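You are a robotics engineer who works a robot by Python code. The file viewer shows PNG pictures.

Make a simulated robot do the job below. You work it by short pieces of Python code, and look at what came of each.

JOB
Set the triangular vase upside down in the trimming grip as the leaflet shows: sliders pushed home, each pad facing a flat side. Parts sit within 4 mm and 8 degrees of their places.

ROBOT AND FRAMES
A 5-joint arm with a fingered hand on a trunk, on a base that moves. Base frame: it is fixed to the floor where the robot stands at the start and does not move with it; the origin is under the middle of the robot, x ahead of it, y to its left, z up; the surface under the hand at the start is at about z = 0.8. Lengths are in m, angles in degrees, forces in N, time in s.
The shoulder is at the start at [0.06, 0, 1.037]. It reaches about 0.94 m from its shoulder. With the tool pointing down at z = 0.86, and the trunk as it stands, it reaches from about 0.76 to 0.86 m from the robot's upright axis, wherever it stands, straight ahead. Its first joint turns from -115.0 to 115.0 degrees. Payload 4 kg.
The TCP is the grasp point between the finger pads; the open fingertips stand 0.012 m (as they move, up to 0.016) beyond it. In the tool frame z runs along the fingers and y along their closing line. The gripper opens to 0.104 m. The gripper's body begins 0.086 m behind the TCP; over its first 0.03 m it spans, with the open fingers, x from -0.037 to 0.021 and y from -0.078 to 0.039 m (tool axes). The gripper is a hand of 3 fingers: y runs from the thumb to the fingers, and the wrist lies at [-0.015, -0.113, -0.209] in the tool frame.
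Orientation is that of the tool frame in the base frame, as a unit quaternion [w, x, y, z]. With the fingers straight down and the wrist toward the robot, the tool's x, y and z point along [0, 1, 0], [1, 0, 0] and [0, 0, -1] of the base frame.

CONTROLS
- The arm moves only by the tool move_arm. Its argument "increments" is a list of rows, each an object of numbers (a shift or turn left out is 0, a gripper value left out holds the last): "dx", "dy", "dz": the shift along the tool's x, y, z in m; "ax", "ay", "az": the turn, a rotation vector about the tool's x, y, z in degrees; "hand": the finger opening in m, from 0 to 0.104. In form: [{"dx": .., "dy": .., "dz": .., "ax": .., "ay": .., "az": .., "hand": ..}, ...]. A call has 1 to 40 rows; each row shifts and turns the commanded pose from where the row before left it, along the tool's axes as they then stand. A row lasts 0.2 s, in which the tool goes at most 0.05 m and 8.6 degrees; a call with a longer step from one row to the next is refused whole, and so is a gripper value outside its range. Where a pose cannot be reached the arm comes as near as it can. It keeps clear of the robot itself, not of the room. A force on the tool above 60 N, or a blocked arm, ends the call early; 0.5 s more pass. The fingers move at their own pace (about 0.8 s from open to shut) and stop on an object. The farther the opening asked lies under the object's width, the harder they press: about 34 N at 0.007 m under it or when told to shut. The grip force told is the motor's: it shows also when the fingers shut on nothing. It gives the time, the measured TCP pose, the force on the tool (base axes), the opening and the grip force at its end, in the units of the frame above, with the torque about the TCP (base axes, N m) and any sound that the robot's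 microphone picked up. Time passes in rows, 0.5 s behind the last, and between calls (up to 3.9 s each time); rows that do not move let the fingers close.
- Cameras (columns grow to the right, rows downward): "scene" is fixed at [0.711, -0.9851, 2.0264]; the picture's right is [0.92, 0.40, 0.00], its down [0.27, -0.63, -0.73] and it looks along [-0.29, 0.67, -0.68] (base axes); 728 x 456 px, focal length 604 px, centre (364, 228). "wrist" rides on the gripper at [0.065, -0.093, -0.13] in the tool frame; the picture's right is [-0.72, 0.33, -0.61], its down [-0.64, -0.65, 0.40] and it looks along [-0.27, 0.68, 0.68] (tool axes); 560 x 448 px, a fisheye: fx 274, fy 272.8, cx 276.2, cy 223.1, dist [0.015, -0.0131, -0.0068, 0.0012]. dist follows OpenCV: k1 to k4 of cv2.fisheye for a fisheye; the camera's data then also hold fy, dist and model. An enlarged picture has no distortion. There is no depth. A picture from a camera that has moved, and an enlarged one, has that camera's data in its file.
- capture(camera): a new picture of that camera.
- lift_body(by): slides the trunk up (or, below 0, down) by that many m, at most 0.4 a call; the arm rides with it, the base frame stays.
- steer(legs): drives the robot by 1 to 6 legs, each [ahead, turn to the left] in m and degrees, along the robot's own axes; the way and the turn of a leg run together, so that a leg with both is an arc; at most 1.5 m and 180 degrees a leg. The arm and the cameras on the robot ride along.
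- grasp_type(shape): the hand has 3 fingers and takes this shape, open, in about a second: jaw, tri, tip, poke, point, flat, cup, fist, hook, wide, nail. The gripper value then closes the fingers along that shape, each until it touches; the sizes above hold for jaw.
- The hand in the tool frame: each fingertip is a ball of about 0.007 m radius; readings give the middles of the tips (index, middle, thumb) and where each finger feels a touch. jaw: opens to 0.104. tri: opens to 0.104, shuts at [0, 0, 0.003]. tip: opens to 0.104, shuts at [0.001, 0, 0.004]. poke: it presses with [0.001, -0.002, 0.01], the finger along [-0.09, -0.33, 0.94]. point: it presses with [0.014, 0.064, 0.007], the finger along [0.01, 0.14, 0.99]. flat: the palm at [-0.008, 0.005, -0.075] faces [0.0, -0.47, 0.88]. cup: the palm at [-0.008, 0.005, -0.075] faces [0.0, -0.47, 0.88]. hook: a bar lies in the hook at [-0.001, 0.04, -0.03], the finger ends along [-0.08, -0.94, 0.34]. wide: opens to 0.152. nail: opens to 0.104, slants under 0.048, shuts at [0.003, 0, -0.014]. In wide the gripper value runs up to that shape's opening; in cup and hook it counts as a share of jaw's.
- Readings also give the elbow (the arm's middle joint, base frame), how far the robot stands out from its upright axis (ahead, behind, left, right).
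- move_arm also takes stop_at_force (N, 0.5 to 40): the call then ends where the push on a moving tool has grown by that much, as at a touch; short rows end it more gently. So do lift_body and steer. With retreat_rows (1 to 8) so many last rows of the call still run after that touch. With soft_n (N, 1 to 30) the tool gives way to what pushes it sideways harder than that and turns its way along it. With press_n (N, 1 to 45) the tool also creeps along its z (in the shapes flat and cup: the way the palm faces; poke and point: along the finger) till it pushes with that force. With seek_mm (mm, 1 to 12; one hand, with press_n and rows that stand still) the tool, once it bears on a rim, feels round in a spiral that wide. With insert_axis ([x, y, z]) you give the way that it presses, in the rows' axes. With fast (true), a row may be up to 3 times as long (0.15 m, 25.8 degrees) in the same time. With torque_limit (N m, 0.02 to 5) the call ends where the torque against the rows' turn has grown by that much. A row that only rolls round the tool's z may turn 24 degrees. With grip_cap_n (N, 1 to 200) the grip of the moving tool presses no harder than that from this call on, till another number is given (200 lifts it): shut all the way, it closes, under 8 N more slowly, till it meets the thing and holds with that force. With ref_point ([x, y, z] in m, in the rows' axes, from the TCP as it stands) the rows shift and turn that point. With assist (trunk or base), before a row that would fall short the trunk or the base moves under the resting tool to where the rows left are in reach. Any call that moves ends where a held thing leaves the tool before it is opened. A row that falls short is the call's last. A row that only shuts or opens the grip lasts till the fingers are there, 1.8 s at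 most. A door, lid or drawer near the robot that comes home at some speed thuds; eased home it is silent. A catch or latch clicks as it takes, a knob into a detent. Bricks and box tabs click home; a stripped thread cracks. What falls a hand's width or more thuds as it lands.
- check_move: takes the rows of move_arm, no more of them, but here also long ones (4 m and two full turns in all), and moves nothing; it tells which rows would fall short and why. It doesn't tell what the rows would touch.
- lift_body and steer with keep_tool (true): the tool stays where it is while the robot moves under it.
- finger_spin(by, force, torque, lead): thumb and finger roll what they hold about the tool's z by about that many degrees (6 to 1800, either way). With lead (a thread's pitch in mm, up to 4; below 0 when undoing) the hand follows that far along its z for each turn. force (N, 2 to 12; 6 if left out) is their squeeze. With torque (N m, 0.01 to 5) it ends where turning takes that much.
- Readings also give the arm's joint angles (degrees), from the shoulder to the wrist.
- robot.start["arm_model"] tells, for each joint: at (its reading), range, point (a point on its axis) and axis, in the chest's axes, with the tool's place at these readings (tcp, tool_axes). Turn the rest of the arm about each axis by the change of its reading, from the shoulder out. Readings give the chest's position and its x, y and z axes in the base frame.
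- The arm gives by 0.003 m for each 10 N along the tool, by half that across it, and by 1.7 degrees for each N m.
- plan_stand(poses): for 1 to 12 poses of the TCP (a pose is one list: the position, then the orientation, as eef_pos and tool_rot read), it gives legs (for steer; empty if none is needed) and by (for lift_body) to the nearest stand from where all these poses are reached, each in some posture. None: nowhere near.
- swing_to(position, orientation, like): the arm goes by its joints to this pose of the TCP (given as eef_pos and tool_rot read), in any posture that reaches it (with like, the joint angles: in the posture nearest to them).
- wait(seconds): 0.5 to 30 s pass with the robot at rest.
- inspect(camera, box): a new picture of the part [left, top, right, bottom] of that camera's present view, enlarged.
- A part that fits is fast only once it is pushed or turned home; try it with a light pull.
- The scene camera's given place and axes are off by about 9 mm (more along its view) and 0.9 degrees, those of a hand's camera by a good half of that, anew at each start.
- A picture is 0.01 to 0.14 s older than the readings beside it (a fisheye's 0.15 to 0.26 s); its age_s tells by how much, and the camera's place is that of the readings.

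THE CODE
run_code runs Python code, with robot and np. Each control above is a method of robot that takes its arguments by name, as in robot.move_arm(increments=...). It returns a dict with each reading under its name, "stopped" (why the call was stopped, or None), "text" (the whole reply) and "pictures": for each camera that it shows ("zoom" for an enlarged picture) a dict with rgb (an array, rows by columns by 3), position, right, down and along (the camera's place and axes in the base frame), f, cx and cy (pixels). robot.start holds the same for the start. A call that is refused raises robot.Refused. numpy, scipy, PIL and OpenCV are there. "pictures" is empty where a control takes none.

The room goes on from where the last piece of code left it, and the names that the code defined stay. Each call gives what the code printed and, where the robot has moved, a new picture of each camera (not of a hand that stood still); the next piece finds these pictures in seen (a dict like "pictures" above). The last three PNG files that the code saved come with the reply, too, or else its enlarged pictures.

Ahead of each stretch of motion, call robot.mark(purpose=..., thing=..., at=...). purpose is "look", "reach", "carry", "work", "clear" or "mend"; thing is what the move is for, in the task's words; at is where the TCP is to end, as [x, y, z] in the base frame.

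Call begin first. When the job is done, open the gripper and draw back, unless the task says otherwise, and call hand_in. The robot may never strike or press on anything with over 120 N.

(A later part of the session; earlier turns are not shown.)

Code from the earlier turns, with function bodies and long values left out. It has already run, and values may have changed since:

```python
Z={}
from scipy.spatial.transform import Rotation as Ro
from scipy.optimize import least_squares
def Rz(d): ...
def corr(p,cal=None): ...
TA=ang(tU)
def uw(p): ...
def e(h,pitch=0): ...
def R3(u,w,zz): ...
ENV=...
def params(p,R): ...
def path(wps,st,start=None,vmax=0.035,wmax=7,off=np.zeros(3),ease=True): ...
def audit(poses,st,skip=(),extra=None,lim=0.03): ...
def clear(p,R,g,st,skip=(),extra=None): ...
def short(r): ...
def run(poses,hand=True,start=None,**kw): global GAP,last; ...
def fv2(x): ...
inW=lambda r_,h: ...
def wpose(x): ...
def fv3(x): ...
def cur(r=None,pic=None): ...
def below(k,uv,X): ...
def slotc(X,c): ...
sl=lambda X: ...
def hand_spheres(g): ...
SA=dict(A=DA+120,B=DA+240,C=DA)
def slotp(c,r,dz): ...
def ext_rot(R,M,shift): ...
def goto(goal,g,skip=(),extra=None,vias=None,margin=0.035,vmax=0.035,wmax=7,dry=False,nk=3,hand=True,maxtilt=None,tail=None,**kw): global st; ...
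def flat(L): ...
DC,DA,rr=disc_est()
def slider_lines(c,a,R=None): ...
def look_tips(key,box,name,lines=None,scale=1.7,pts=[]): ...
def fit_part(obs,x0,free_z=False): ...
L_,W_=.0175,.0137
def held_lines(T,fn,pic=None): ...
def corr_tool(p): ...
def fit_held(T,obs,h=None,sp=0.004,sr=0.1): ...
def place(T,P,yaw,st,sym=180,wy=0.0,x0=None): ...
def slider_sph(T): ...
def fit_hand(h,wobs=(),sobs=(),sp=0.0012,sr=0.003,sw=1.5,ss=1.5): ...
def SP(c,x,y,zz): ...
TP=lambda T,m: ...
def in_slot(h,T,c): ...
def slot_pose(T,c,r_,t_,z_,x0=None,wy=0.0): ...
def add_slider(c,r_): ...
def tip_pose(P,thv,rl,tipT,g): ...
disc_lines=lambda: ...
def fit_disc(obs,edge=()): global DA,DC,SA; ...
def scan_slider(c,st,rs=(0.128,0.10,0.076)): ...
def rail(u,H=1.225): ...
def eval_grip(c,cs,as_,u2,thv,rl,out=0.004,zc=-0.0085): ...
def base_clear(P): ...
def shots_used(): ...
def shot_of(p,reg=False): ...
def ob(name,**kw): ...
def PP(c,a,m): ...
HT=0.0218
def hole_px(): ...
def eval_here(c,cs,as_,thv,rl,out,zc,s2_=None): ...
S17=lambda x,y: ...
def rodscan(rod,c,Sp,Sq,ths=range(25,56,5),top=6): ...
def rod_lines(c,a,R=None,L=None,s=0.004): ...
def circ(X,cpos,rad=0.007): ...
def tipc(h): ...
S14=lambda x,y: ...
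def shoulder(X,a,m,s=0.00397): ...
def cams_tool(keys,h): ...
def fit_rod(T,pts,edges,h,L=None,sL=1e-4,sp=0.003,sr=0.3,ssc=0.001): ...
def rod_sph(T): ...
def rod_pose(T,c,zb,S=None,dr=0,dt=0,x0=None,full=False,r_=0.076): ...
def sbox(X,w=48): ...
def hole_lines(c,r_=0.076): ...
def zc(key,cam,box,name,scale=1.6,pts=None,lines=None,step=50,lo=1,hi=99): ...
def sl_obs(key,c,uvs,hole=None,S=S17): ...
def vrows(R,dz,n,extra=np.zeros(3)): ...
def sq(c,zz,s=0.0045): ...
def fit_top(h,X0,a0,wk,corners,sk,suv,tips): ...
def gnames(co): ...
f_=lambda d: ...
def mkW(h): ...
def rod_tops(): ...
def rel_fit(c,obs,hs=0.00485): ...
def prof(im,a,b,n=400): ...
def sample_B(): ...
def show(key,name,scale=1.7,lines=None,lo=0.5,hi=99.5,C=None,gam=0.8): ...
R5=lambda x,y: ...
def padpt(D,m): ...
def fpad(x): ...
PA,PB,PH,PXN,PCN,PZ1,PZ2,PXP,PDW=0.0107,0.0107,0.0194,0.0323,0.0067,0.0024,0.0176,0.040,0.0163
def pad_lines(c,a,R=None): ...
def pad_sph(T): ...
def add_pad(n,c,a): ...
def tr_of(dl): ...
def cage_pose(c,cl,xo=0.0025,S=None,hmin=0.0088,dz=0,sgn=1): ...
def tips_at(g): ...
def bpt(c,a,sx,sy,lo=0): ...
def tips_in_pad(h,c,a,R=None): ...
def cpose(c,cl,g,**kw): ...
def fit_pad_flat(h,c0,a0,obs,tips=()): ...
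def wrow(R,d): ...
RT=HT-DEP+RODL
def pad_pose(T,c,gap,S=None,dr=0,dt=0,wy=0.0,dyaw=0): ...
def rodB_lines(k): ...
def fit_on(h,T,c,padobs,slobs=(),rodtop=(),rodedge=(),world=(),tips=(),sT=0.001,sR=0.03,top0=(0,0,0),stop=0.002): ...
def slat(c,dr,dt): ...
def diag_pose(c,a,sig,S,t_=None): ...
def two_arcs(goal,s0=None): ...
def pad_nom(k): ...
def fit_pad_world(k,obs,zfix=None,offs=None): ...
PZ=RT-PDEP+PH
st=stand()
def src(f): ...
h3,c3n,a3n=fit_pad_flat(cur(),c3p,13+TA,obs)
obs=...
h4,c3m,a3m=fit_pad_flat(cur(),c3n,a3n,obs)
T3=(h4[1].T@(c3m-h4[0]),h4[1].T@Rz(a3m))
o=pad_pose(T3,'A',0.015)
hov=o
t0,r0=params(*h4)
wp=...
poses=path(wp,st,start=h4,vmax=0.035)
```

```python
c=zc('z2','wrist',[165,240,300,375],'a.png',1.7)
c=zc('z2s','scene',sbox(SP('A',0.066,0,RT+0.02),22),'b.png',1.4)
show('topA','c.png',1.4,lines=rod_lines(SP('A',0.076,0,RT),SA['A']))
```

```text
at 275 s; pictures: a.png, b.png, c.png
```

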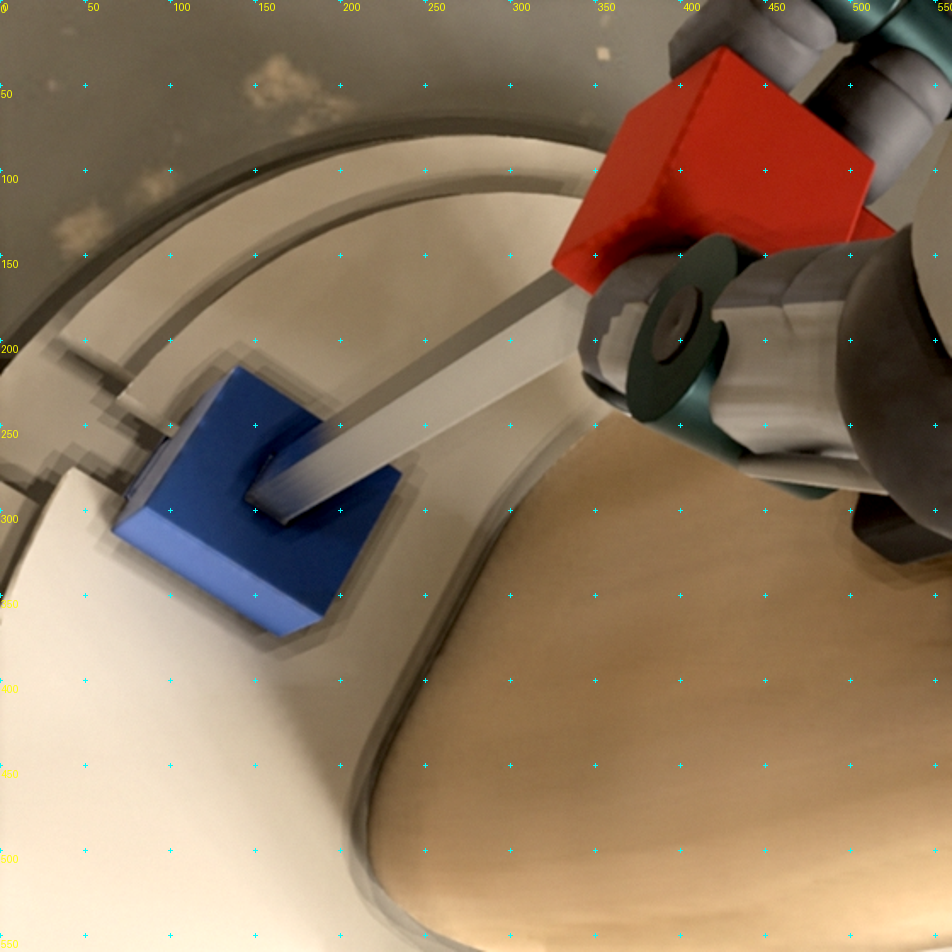

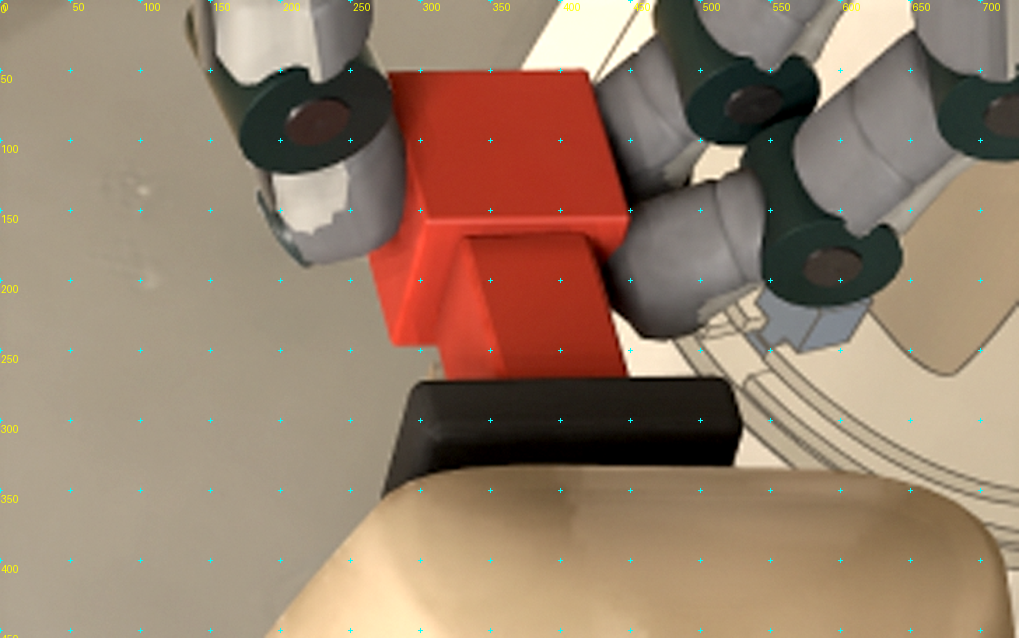

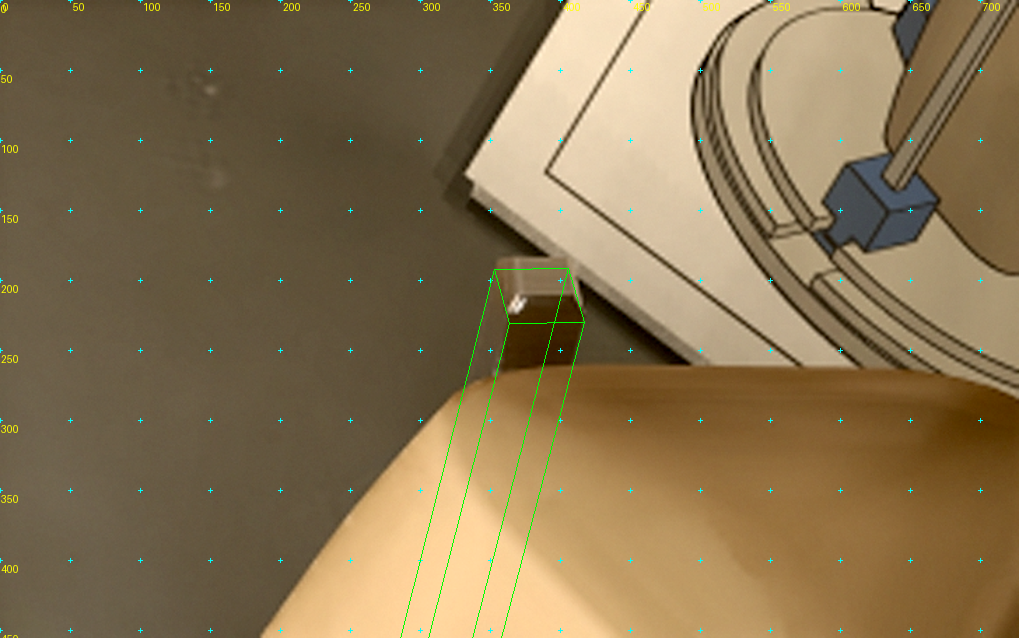

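```python
from scipy.ndimage import map_coordinates,gaussian_filter
def edge_pts(key,S,p0,p1,n=4,w=5):
    im=gaussian_filter(Z[key]['rgb'].astype(float),(1,1,0));a,b=np.array(S(*p0)),np.array(S(*p1));d=(b-a)/np.linalg.norm(b-a);nn=np.array([-d[1],d[0]]);sc=1/S(1,1)[0];out=[]
    for t in np.linspace(0,1,n):
        s=np.arange(-w,w+.01,0.25);acc=0
        for k in range(-4,5):
            P=(a+(b-a)*t+k*d)[None]+s[:,None]*nn
            acc=acc+np.stack([map_coordinates(im[...,ch],[P[:,1],P[:,0]],order=3) for ch in range(3)],1)
        g=np.linalg.norm(np.gradient(acc,axis=0),axis=1);i=g.argmax();out.append(tuple(((a+(b-a)*t+s[i]*nn)*sc).round(1)))
    return out
E1=edge_pts('z2',S17,(540,278),(345,407),w=4);E2=edge_pts('z2',S17,(560,297),(345,432),w=4);E3=edge_pts('z2',S17,(560,368),(390,464),w=4)
print(E1,E2,E3)
padobs=[('z2',S17,[(('b',-1,1,0),(723,45)),(('b',1,1,0),(876,162)),(('b',-1,1,1),(629,113)),(('b',-1,-1,1),(551,263)),(('p',-1,-1,1),(850,528)),(('p',1,-1,1),(902,566))]),
('z2s',S14,[(('b',-1,-1,0),(388,72)),(('b',-1,1,0),(588,69)),(('b',1,1,0),(629,216)),(('b',1,-1,0),(427,220)),(('b',1,-1,1),(394,346)),(('p',-1,1,0),(730,376)),(('p',-1,-1,0),(413,380))])]
slobs=[('z2',S17,[((1,-1),(237,365)),((-1,-1),(402,474)),((-1,1),(325,615)),((1,1),(148,503))])]
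topA=[('topA',S14,[((-1,1),(509,315)),((-1,-1),(584,313)),((1,1),(496,260)),((1,-1),(571,258))])]
edges=[('z2',S17,[((1,-1),u) for u in E1[::3]]+[((1,1),u) for u in E2[::3]]+[((-1,1),u) for u in E3[::3]])]
h=cur();hA,T3b,off,top=fit_on(h,T3,'A',padobs,slobs,topA,edges)
```

```text
[(np.float64(538.8), np.float64(276.2)), (np.float64(474.1), np.float64(319.6)), (np.float64(409.3), np.float64(362.9)), (np.float64(344.8), np.float64(406.6))] [(np.float64(558.2), np.float64(294.1)), (np.float64(487.0), np.float64(339.8)), (np.float64(415.8), np.float64(385.6)), (np.float64(344.8), np.float64(431.6))] [(np.float64(557.9), np.float64(364.3)), (np.float64(501.5), np.float64(396.7)), (np.float64(445.0), np.float64(429.0)), (np.float64(388.7), np.float64(461.8))]
res [ 0. -0.  0. -0.  1. -1.  0.  1. -2.  1. -1. -0. -1.  0. -1.  1.  1.  2.  1.  1.  0. -1. -2. -3.  3. -2.  1.  0.  0. -1. -0.  1. -0.  2.  0. -1. -0.  1.  0.
  0. -1.  2. -1.  0. -0.  1. -1.  0.]
hand [-0.5  2.8 -2.2] in hand [-0.8  0.3  0.2] [ 0.4  1.3 -0.1] rod top [ 2.2 -0.8] yaw -1.1 slider [ 1.5 -0.6]
hole - rod top: r,t,z mm, yaw, tilt r,t [ 1.5  2.6 15.8  1.5 -1.4 -0.4] sd [0.3 0.2 0.4 1.3 0.5 0.5]
at 275 s; pictures: none, as the robot has not moved
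```

```python
rows=vrows(h[1],-0.012,3,slat('A',-0.0015,-0.0026))+[dict(dz=0),dict(dz=0)]
r=robot.move_arm(increments=rows,stop_at_force=4);last=r;short(r)
h_=cur();print((Rz(SA['A']).T@(h_[0]-h[0]))*1000)
c=zc('z3','wrist',[165,240,300,375],'a.png',1.7)
c=zc('z3s','scene',sbox(SP('A',0.066,0,RT+0.02),22),'b.png',1.4)
```

```text
{'stopped': None, 'clock': 275.8, 'eef_pos': [0.6546, 0.0736, 0.9966], 'wrist_force': [0.0, -0.3, 0.4], 'torque': [0.01, -0.03, 0.0], 'finger_gap': 0.0176, 'finger_force': 9.7, 'fingertips': [[0.0055, 0.0153, 0.0045], [-0.0115, 0.0146, 0.0041], [0.0006, -0.0171, 0.0029]], 'joint angles': [-55.4, 34.3, 0.0, 113.7, 0.0, -5.5, 8.5], 'chest position': [0.1337, -0.212, 1.2259]} ['mean force: [0.39, 0.02, -0.22]', 'touch: [[0.0057, 0.0099, 0.0037], [-0.0112, 0.0095, 0.0041], [0.0003, -0.0117, 0.0021]]', "joints allow a turn about the tool's z of: [0.0, 0.0]"]
[ -1.9871  -3.245  -11.7855]
at 276 s; pictures: scene, wrist, a.png, b.png
```

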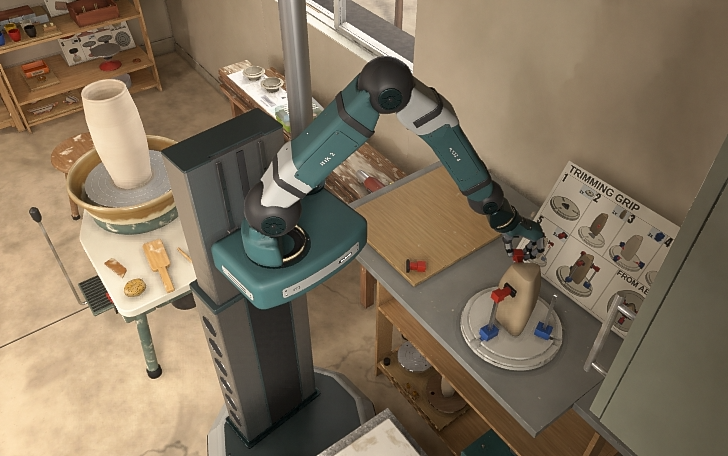

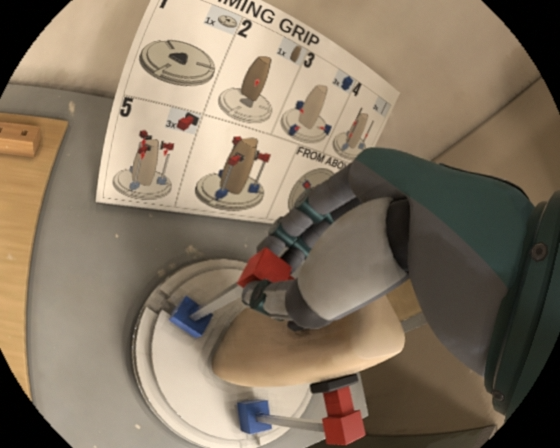

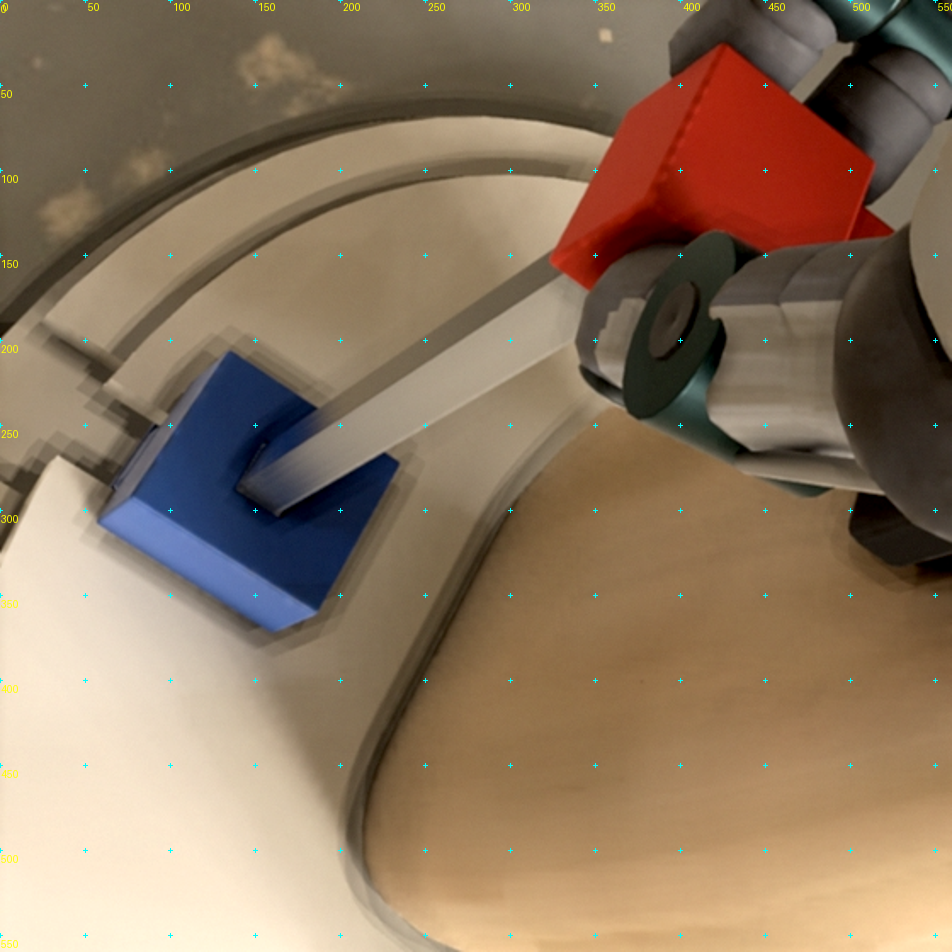

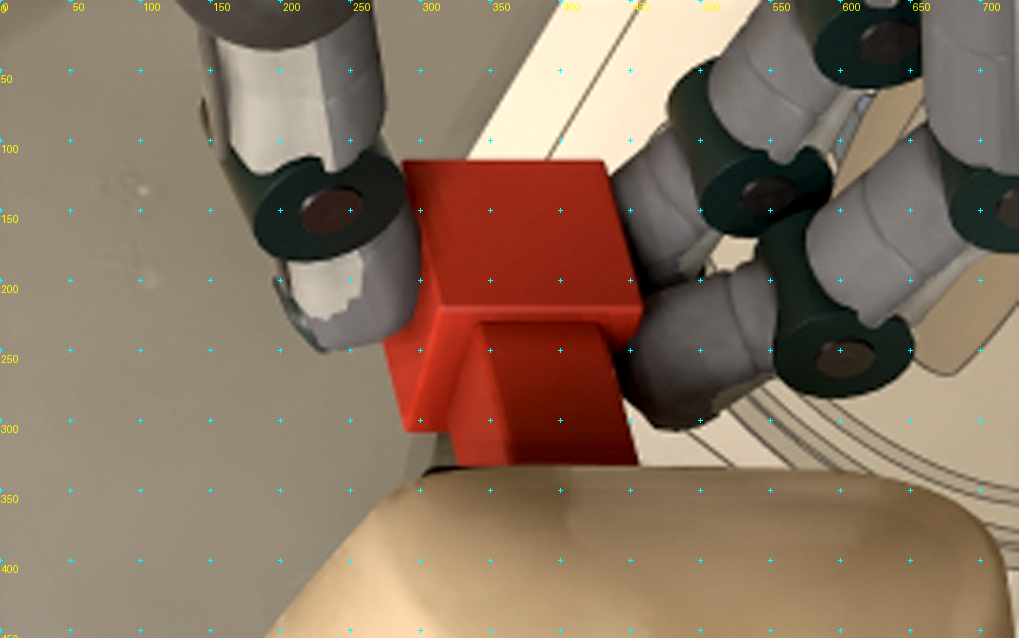

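```python
E1=edge_pts('z3',S17,(538,264),(340,396),w=4);E2=edge_pts('z3',S17,(552,285),(340,422),w=4);E3=edge_pts('z3',S17,(560,349),(390,448),w=4)
print(np.array([E1,E2,E3]))
padobs=[('z3',S17,[(('b',-1,1,0),(723,42)),(('b',1,1,0),(876,161)),(('b',-1,1,1),(628,108)),(('b',-1,-1,1),(548,259)),(('p',-1,-1,1),(847,528)),(('p',1,-1,1),(899,567))]),
('z3s',S14,[(('b',-1,-1,0),(401,160)),(('b',-1,1,0),(604,160)),(('b',1,1,0),(644,307)),(('b',1,-1,0),(441,309)),(('b',1,-1,1),(407,433))])]
slobs=[('z3',S17,[((1,-1),(230,350)),((-1,-1),(401,463)),((-1,1),(319,610)),((1,1),(134,495))])]
edges=[('z3',S17,[((1,-1),u) for u in E1[::3]]+[((1,1),u) for u in E2[::3]]+[((-1,1),u) for u in E3[::3]])]
h=cur();hA,T3c,off,top=fit_on(h,T3b,'A',padobs,slobs,topA,edges,top0=(0.002,-0.0008,-1))
show('z3s','b.png',1.4,lines=pad_lines(hA[0]+hA[1]@T3c[0],0,hA[1]@T3c[1])+rod_lines(SP('A',0.076+top[0],top[1],RT),SA['A']))
```

```text
[[[535.2 259.8]
  [469.6 304.5]
  [403.9 348.8]
  [338.3 393.5]]

 [[549.7 281.4]
  [479.  327.1]
  [408.6 373.1]
  [338.2 419.1]]

 [[559.6 348.3]
  [502.9 381.3]
  [446.2 414.3]
  [389.6 447.3]]]
res [-0. -0. -0. -1.  1.  1.  1.  1. -1.  1. -0. -0.  1.  0. -2. -0. -1.  0.  1. -0.  1. -0.  0.  0. -0. -1. -0.  0. -0.  1.  0. -1. -0.  1.  0.  0. -1.  2. -1.
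  1. -0.  1. -1.  0.]
hand [-0.5  1.5 -1.1] in hand [ 0.4  0.1 -0.1] [ 0.  -0.3  0.7] rod top [ 2.2 -0.8] yaw -1.2 slider [ 1.5 -0.6]
hole - rod top: r,t,z mm, yaw, tilt r,t [-1.5 -0.2  5.2  1.  -0.8 -0.4] sd [0.3 0.2 0.4 1.3 0.5 0.5]
at 276 s; pictures: b.png
```

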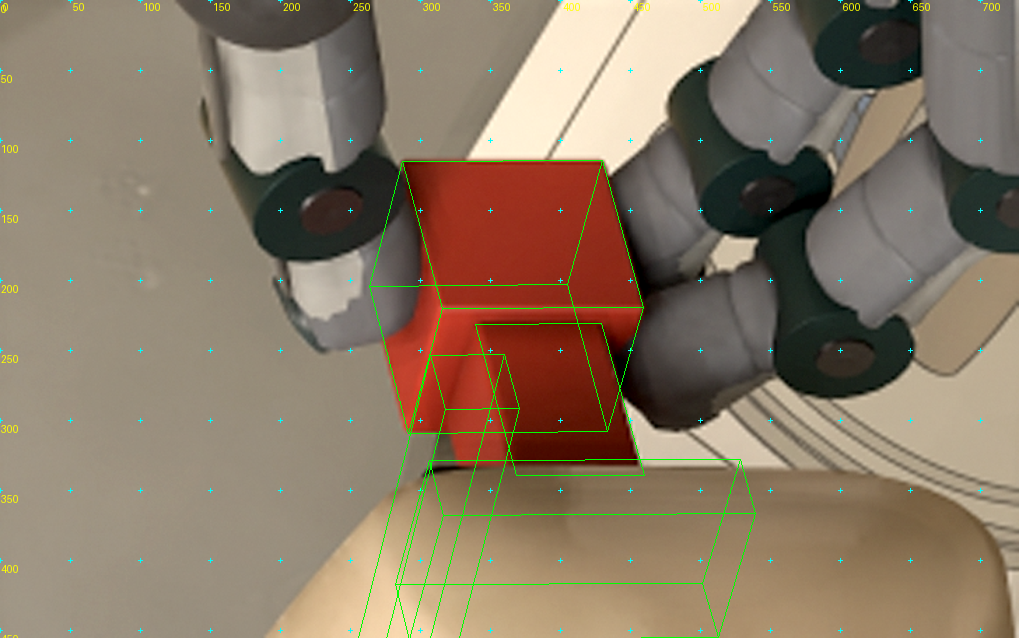

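```python
rows=vrows(h[1],-0.002,1,slat('A',0.0012,0.0002))+vrows(h[1],-0.016,8)
r=robot.move_arm(increments=rows,stop_at_force=4);last=r;short(r)
h_=cur();print((Rz(SA['A']).T@(h_[0]-h[0]))*1000, Rz(SA['A']).T@np.array(r['wrist_force']))
c=zc('z4','wrist',[165,240,300,375],'a.png',1.7)
c=zc('z4s','scene',sbox(SP('A',0.066,0,RT+0.02),22),'b.png',1.4)
```

```text
{'stopped': "stopped in row 9: the force on the tool changed by as much as was asked; the commanded pose now lies on the row's line, as far along as the tool got", 'clock': 278.4, 'eef_pos': [0.6544, 0.0736, 0.9793], 'wrist_force': [-0.4, 0.0, 2.4], 'torque': [0.0, -0.01, 0.0], 'finger_gap': 0.0164, 'finger_force': 10.2, 'fingertips': [[0.0059, 0.0147, 0.0051], [-0.0115, 0.0146, 0.0041], [0.0006, -0.0171, 0.0029]], 'joint angles': [-55.5, 36.5, 0.0, 113.5, 0.0, -7.4, 8.6], 'chest position': [0.1336, -0.2121, 1.2259]} ['touch: [[0.0056, 0.01, 0.0037], [-0.0109, 0.0099, 0.0043], [-0.0001, -0.0124, 0.0023]]', "joints allow a turn about the tool's z of: [0.0, 0.0]", "stopped in row 9: the force on the tool changed by as much as was asked; the commanded pose now lies on the row's line, as far along as the tool got"]
[  0.6805   0.1065 -16.2268] [0.1677 0.3632 2.4   ]
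at 278 s; pictures: scene, wrist, a.png, b.png
```

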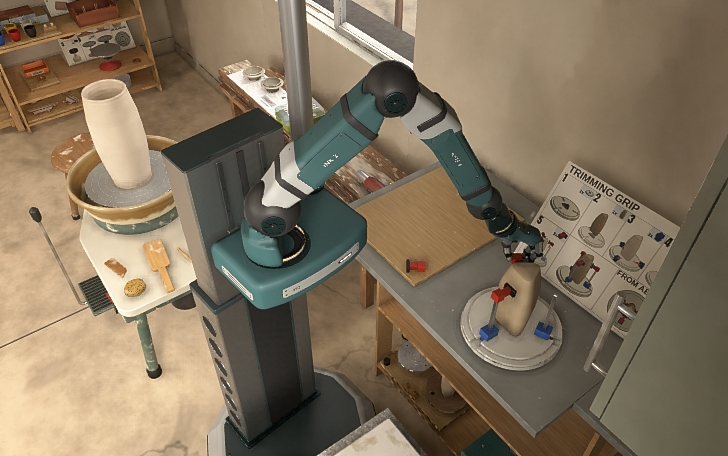

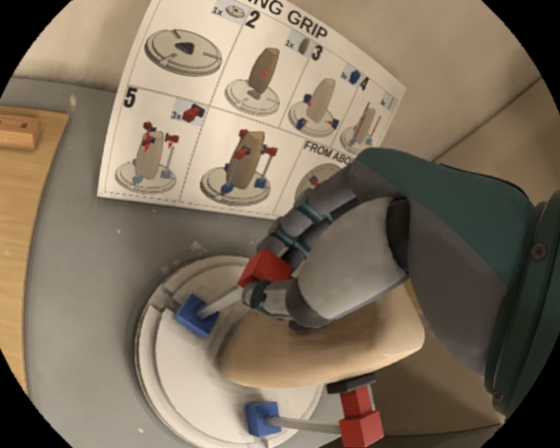

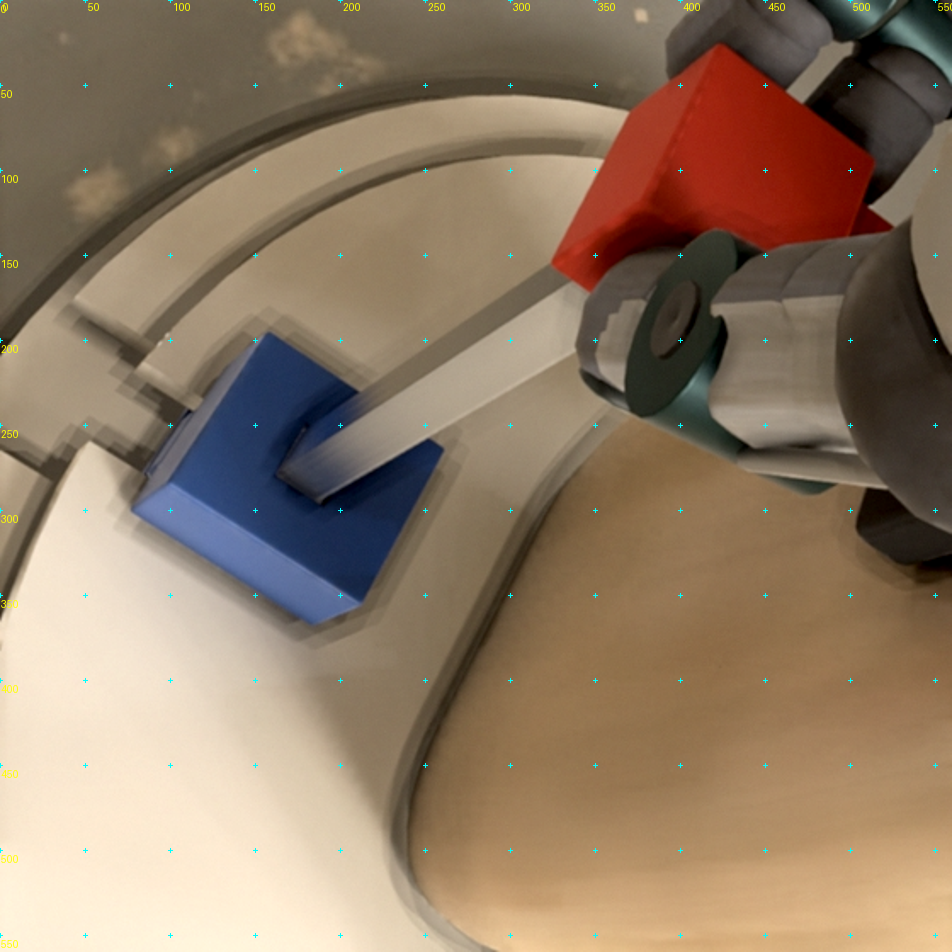

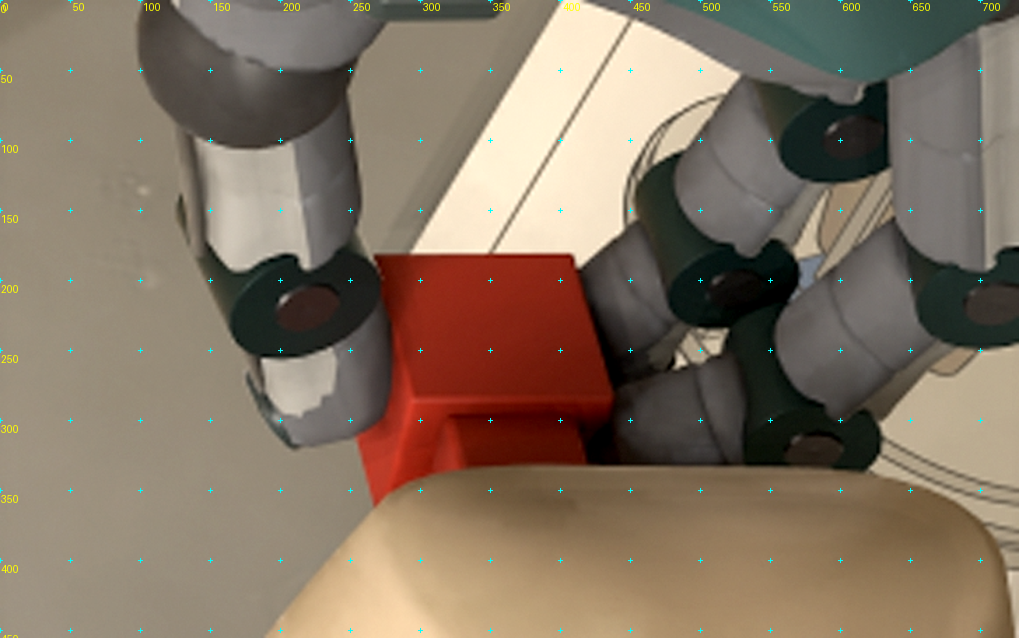

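```python
robot.mark(purpose='work',thing='pad',at=[float(x) for x in h_[0]+[0,0,-0.002]])
r=robot.move_arm(increments=vrows(h_[1],-0.005,5),stop_at_force=7);last=r;short(r)
h5=cur();print((Rz(SA['A']).T@(h5[0]-h[0]))*1000, Rz(SA['A']).T@np.array(r['wrist_force']))
c=zc('z5','wrist',[165,240,300,375],'a.png',1.7)
c=zc('z5s','scene',sbox(SP('A',0.066,0,RT+0.02),22),'b.png',1.4)
```

```text
{'stopped': "stopped in row 5: the force on the tool changed by as much as was asked; the commanded pose now lies on the row's line, as far along as the tool got", 'clock': 280.2, 'eef_pos': [0.6533, 0.0737, 0.9814], 'wrist_force': [0.5, 0.1, 2.7], 'torque': [0.01, -0.03, -0.01], 'finger_gap': 0.0163, 'finger_force': 10.0, 'fingertips': [[0.0059, 0.0147, 0.0051], [-0.0115, 0.0146, 0.0041], [0.0006, -0.0171, 0.0029]], 'joint angles': [-55.5, 36.6, 0.0, 113.3, 0.0, -7.3, 8.6], 'chest position': [0.1334, -0.2122, 1.2259]} ['touch: [[0.0063, 0.0097, 0.0038], [-0.0106, 0.0104, 0.0043], [0.0002, -0.0119, 0.0028]]', "joints allow a turn about the tool's z of: [0.0, 0.0]", "stopped in row 5: the force on the tool changed by as much as was asked; the commanded pose now lies on the row's line, as far along as the tool got"]
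[  0.4961  -0.5572 -15.0006] [-0.1188 -0.4959  2.7   ]
at 280 s; pictures: scene, wrist, a.png, b.png
```

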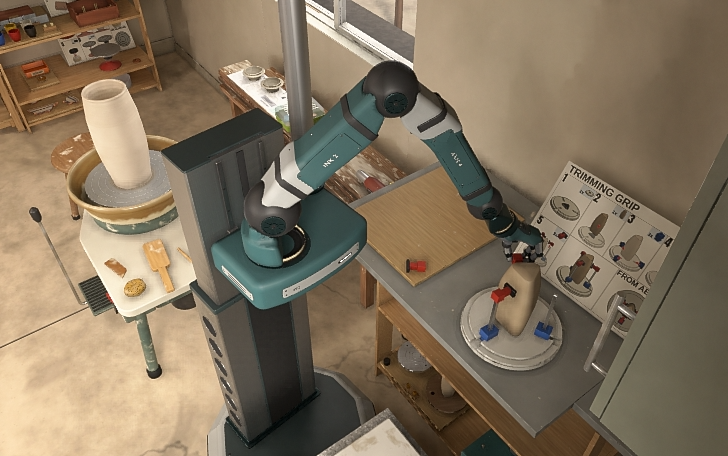

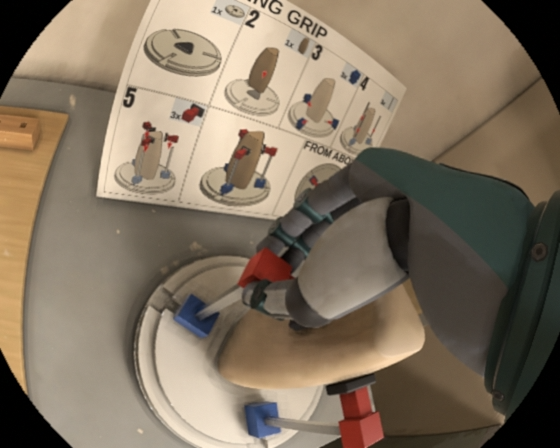

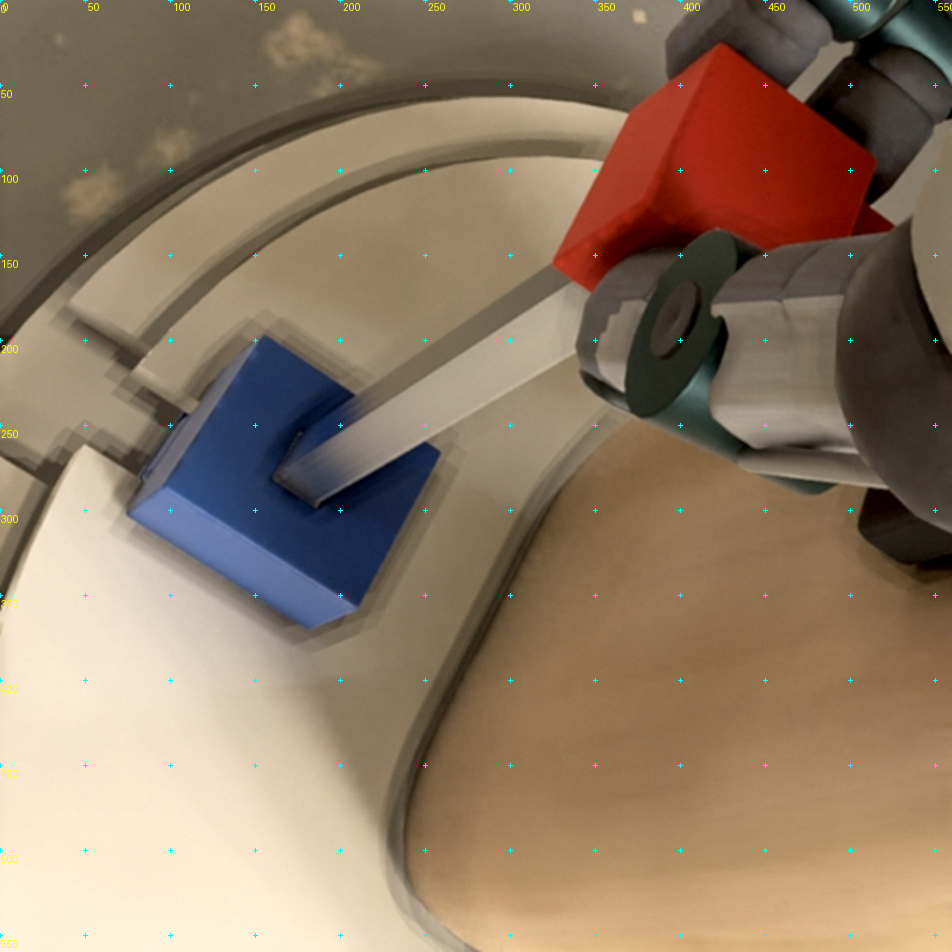

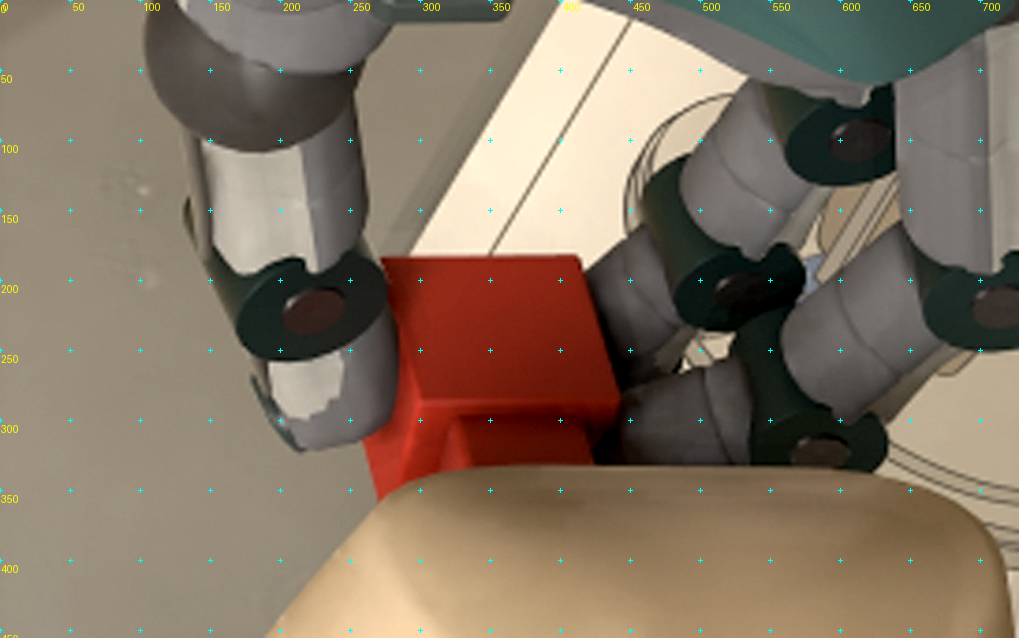

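```python
c=zc('L6','wrist',[195,120,285,210],'a.png',1.7)
c=zc('L5','wrist',[105,115,195,205],'b.png',1.7)
c=zc('L6s','scene',[545,240,615,298],'c.png',1.4)
```

```text
at 280 s; pictures: a.png, b.png, c.png
```

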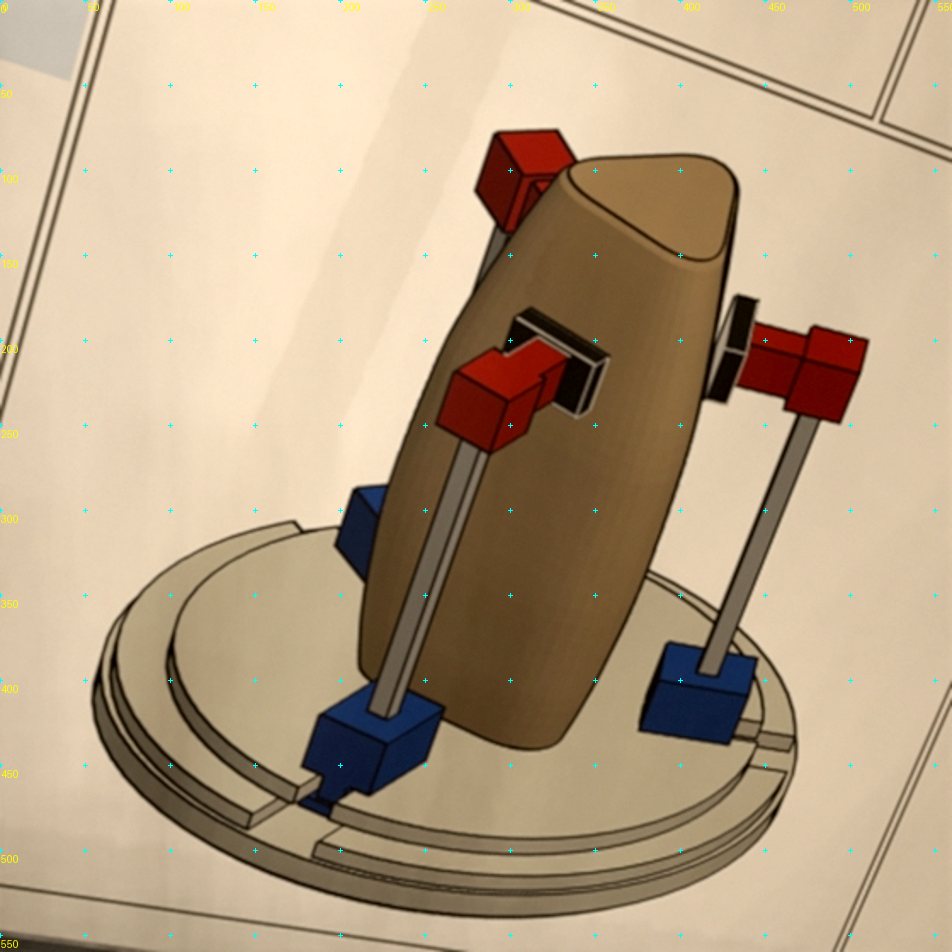

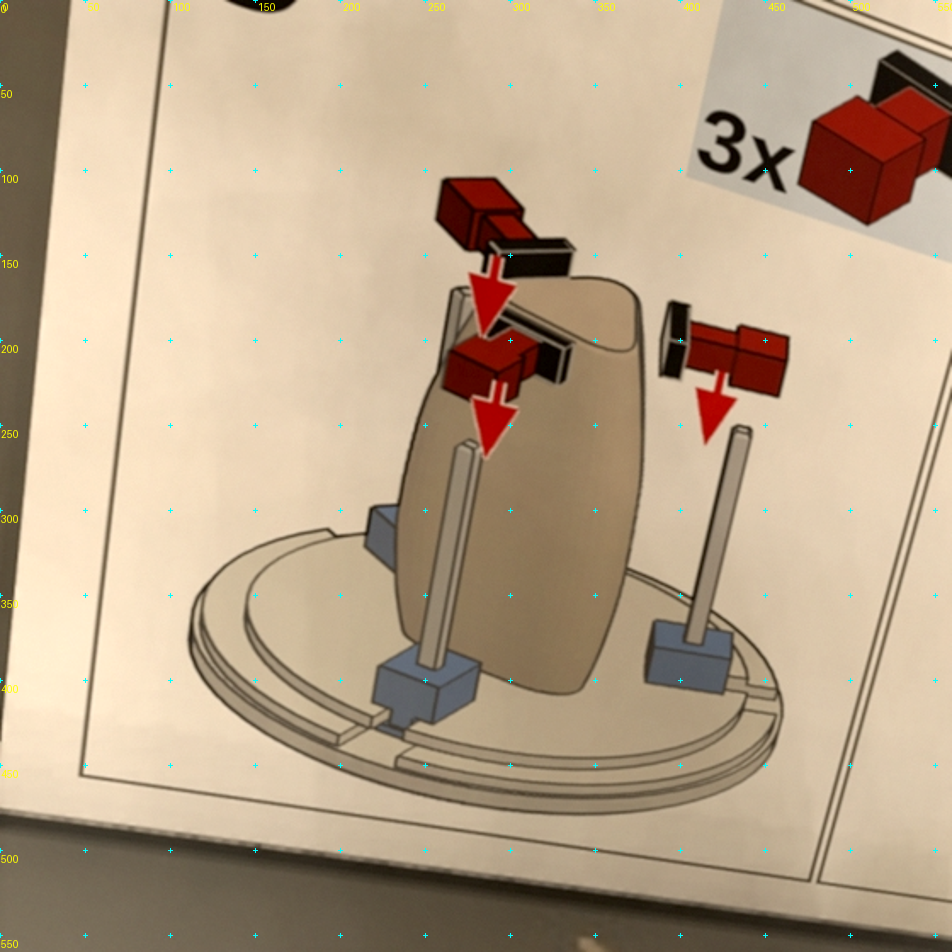

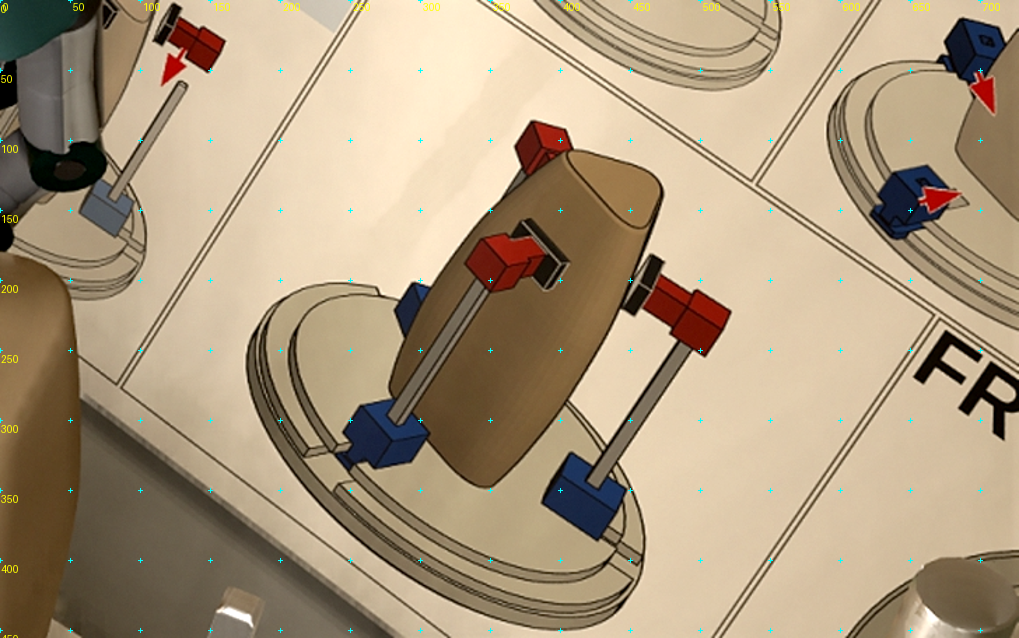

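```python
def sl(k,sr,st_,lo): return lambda x:Rz({'B':0,'C':120,'A':240}[k])@[x['r']+sr*L_,st_*W_,0 if lo else HT]
def pd(k,sr,st_,lo): return lambda x:Rz({'B':0,'C':120,'A':240}[k])@[x['r']+sr*PA,st_*PB,x['pz']-(PH if lo else 0)]
def rt(k): return lambda x:Rz({'B':0,'C':120,'A':240}[k])@[x['r'],0,x['rz']]
O6=[(sl('B',1,-1,0),(320,715)),(sl('B',1,1,0),(386,743)),(sl('B',-1,1,0),(445,707)),(sl('B',1,-1,1),(302,766)),(sl('B',1,1,1),(368,796)),(sl('B',-1,1,1),(427,760)),
(pd('B',1,-1,0),(455,373)),(pd('B',1,1,0),(509,402)),(pd('B',-1,1,0),(546,377)),(pd('B',-1,-1,0),(494,348)),(pd('B',1,-1,1),(436,423)),(pd('B',1,1,1),(490,453)),
(sl('C',-1,1,0),(668,642)),(sl('C',1,1,0),(758,657)),(sl('C',1,-1,0),(748,696)),(sl('C',-1,-1,0),(657,681)),(sl('C',-1,-1,1),(640,729)),(sl('C',1,-1,1),(730,745)),
(pd('C',-1,1,0),(813,325)),(pd('C',1,1,0),(869,340)),(pd('C',1,-1,0),(859,376)),(pd('C',-1,-1,0),(803,361)),(pd('C',-1,-1,1),(784,408)),(pd('C',1,-1,1),(839,423)),
(pd('A',1,1,0),(496,133)),(pd('A',1,-1,0),(558,130)),(pd('A',-1,1,0),(525,177)),(pd('A',1,1,1),(475,190)),(pd('A',-1,1,1),(504,233)),(sl('A',1,1,0),(354,488)),(sl('A',1,1,1),(335,545))]
O5=[(sl('B',1,-1,0),(379,665)),(sl('B',1,1,0),(439,688)),(sl('B',-1,1,0),(481,662)),(sl('B',1,-1,1),(372,701)),(sl('B',1,1,1),(432,724)),(sl('B',-1,1,1),(474,699)),
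(sl('C',-1,1,0),(654,620)),(sl('C',1,1,0),(733,630)),(sl('C',1,-1,0),(731,658)),(sl('C',-1,-1,0),(652,648)),(sl('C',-1,-1,1),(645,683)),(sl('C',1,-1,1),(724,694)),
(sl('A',1,1,0),(371,508)),(sl('A',1,1,1),(365,544)),(rt('B'),(469,442)),(rt('C'),(742,428)),(rt('A'),(461,289))]
C6,C5=corr(Z['L6']),corr(Z['L5'])
def rays(C,U):
    U=np.array([S17(*u) for u in U]);return np.array(C['along'])+((U[:,:1]-C['cx'])*np.array(C['right'])+(U[:,1:]-C['cy'])*np.array(C['down']))/C['f']
D6,D5=rays(C6,[u for _,u in O6]),rays(C5,[u for _,u in O5])
def leaf_f(v,fixr=True):
    Rl=Rz(TA+v[0])@Ro.from_euler('x',v[1],degrees=True).as_matrix()@Rz(v[2]) # cols: right, up, normal
    az,el,k=v[3:6];fw=-np.array([np.cos(np.radians(el))*np.cos(np.radians(az)),np.cos(np.radians(el))*np.sin(np.radians(az)),np.sin(np.radians(el))]);rg=e(az+90);up=np.cross(rg,fw)
    x=dict(r=v[6],pz=v[7],rz=RT);o=[]
    for D,O,w in ((D6,O6,v[8:11]),(D5,O5,v[11:14])):
        Q=D@Rl;Q=Q[:,:2]/-Q[:,2:]
        X=np.array([f(x) for f,_ in O])-[0,0,0.08];uv=np.c_[X@rg,X@up]/(1+k*(X@fw))[:,None]
        o+=list((((Q-w[1:])/w[0]-uv)*1000).ravel())
    return np.array(o)
s=least_squares(leaf_f,[0,70,0,-30,30,0,0.076,PZ,1,0,0,1,0,0],x_scale=[1,1,1,1,1,.1,.001,.001,.01,.01,.01,.01,.01,.01])
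cov=np.linalg.inv(s.jac.T@s.jac)*s.fun.var()
print(s.x.round(4),'rms',s.fun.std(),'sd',np.sqrt(np.diag(cov)).round(4));print('pad depth mm',(RT+PH-s.x[7])*1000,'r',s.x[6]*1000)
```

```text
[ 0.8986 60.9644  0.9123 25.1261 30.4367 -0.0194  0.0741  0.1527  1.3713  0.5045 -0.2896  1.0046  0.1134 -0.3488] rms 0.38850133819283184 sd [0.2881 0.2044 0.2131 0.0875 0.1195 0.0192 0.0002 0.0005 0.0054 0.0056 0.0043 0.0032 0.0048 0.004 ]
pad depth mm 11.034064049547847 r 74.05626791329681
at 280 s; pictures: none, as the robot has not moved
```

```python
vL=s.x.copy()
def leaf_world(v,X,w,C):
    Rl=Rz(TA+v[0])@Ro.from_euler('x',v[1],degrees=True).as_matrix()@Rz(v[2])
    az,el,k=v[3:6];fw=-np.array([np.cos(np.radians(el))*np.cos(np.radians(az)),np.cos(np.radians(el))*np.sin(np.radians(az)),np.sin(np.radians(el))]);rg=e(az+90);up=np.cross(rg,fw)
    X=np.array(X)-[0,0,0.08];uv=np.c_[X@rg,X@up]/(1+k*(X@fw))[:,None];Q=uv*w[0]+w[1:]
    return np.c_[Q,-np.ones(len(Q))]@Rl.T*0.3+C['position']
toL=lambda X:(np.array(X)-DC)@Rz(SA['B'])
Ls=[toL(x) for x in disc_lines()]+[toL(x) for k in 'ABC' for x in slider_lines(SP(k,0.074,0,HT),SA[k])]
show('L6','a.png',1.7,lines=[leaf_world(vL,x,vL[8:11],C6) for x in Ls])
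print(L_,W_,HT)
c=zc('dw','wrist',[125,250,290,415],'b.png',1.7,lines=disc_lines()+slider_lines(SP('A',0.076,0,HT),SA['A'])+slider_lines(SP('B',0.076,0,HT),SA['B']))
c=zc('ds','scene',sbox(DC,60),'c.png',1.4,lines=disc_lines()+slider_lines(SP('C',0.076,0,HT),SA['C'])+slider_lines(SP('B',0.076,0,HT),SA['B']))
```

```text
0.0175 0.0137 0.0218
at 280 s; pictures: a.png, b.png, c.png
```

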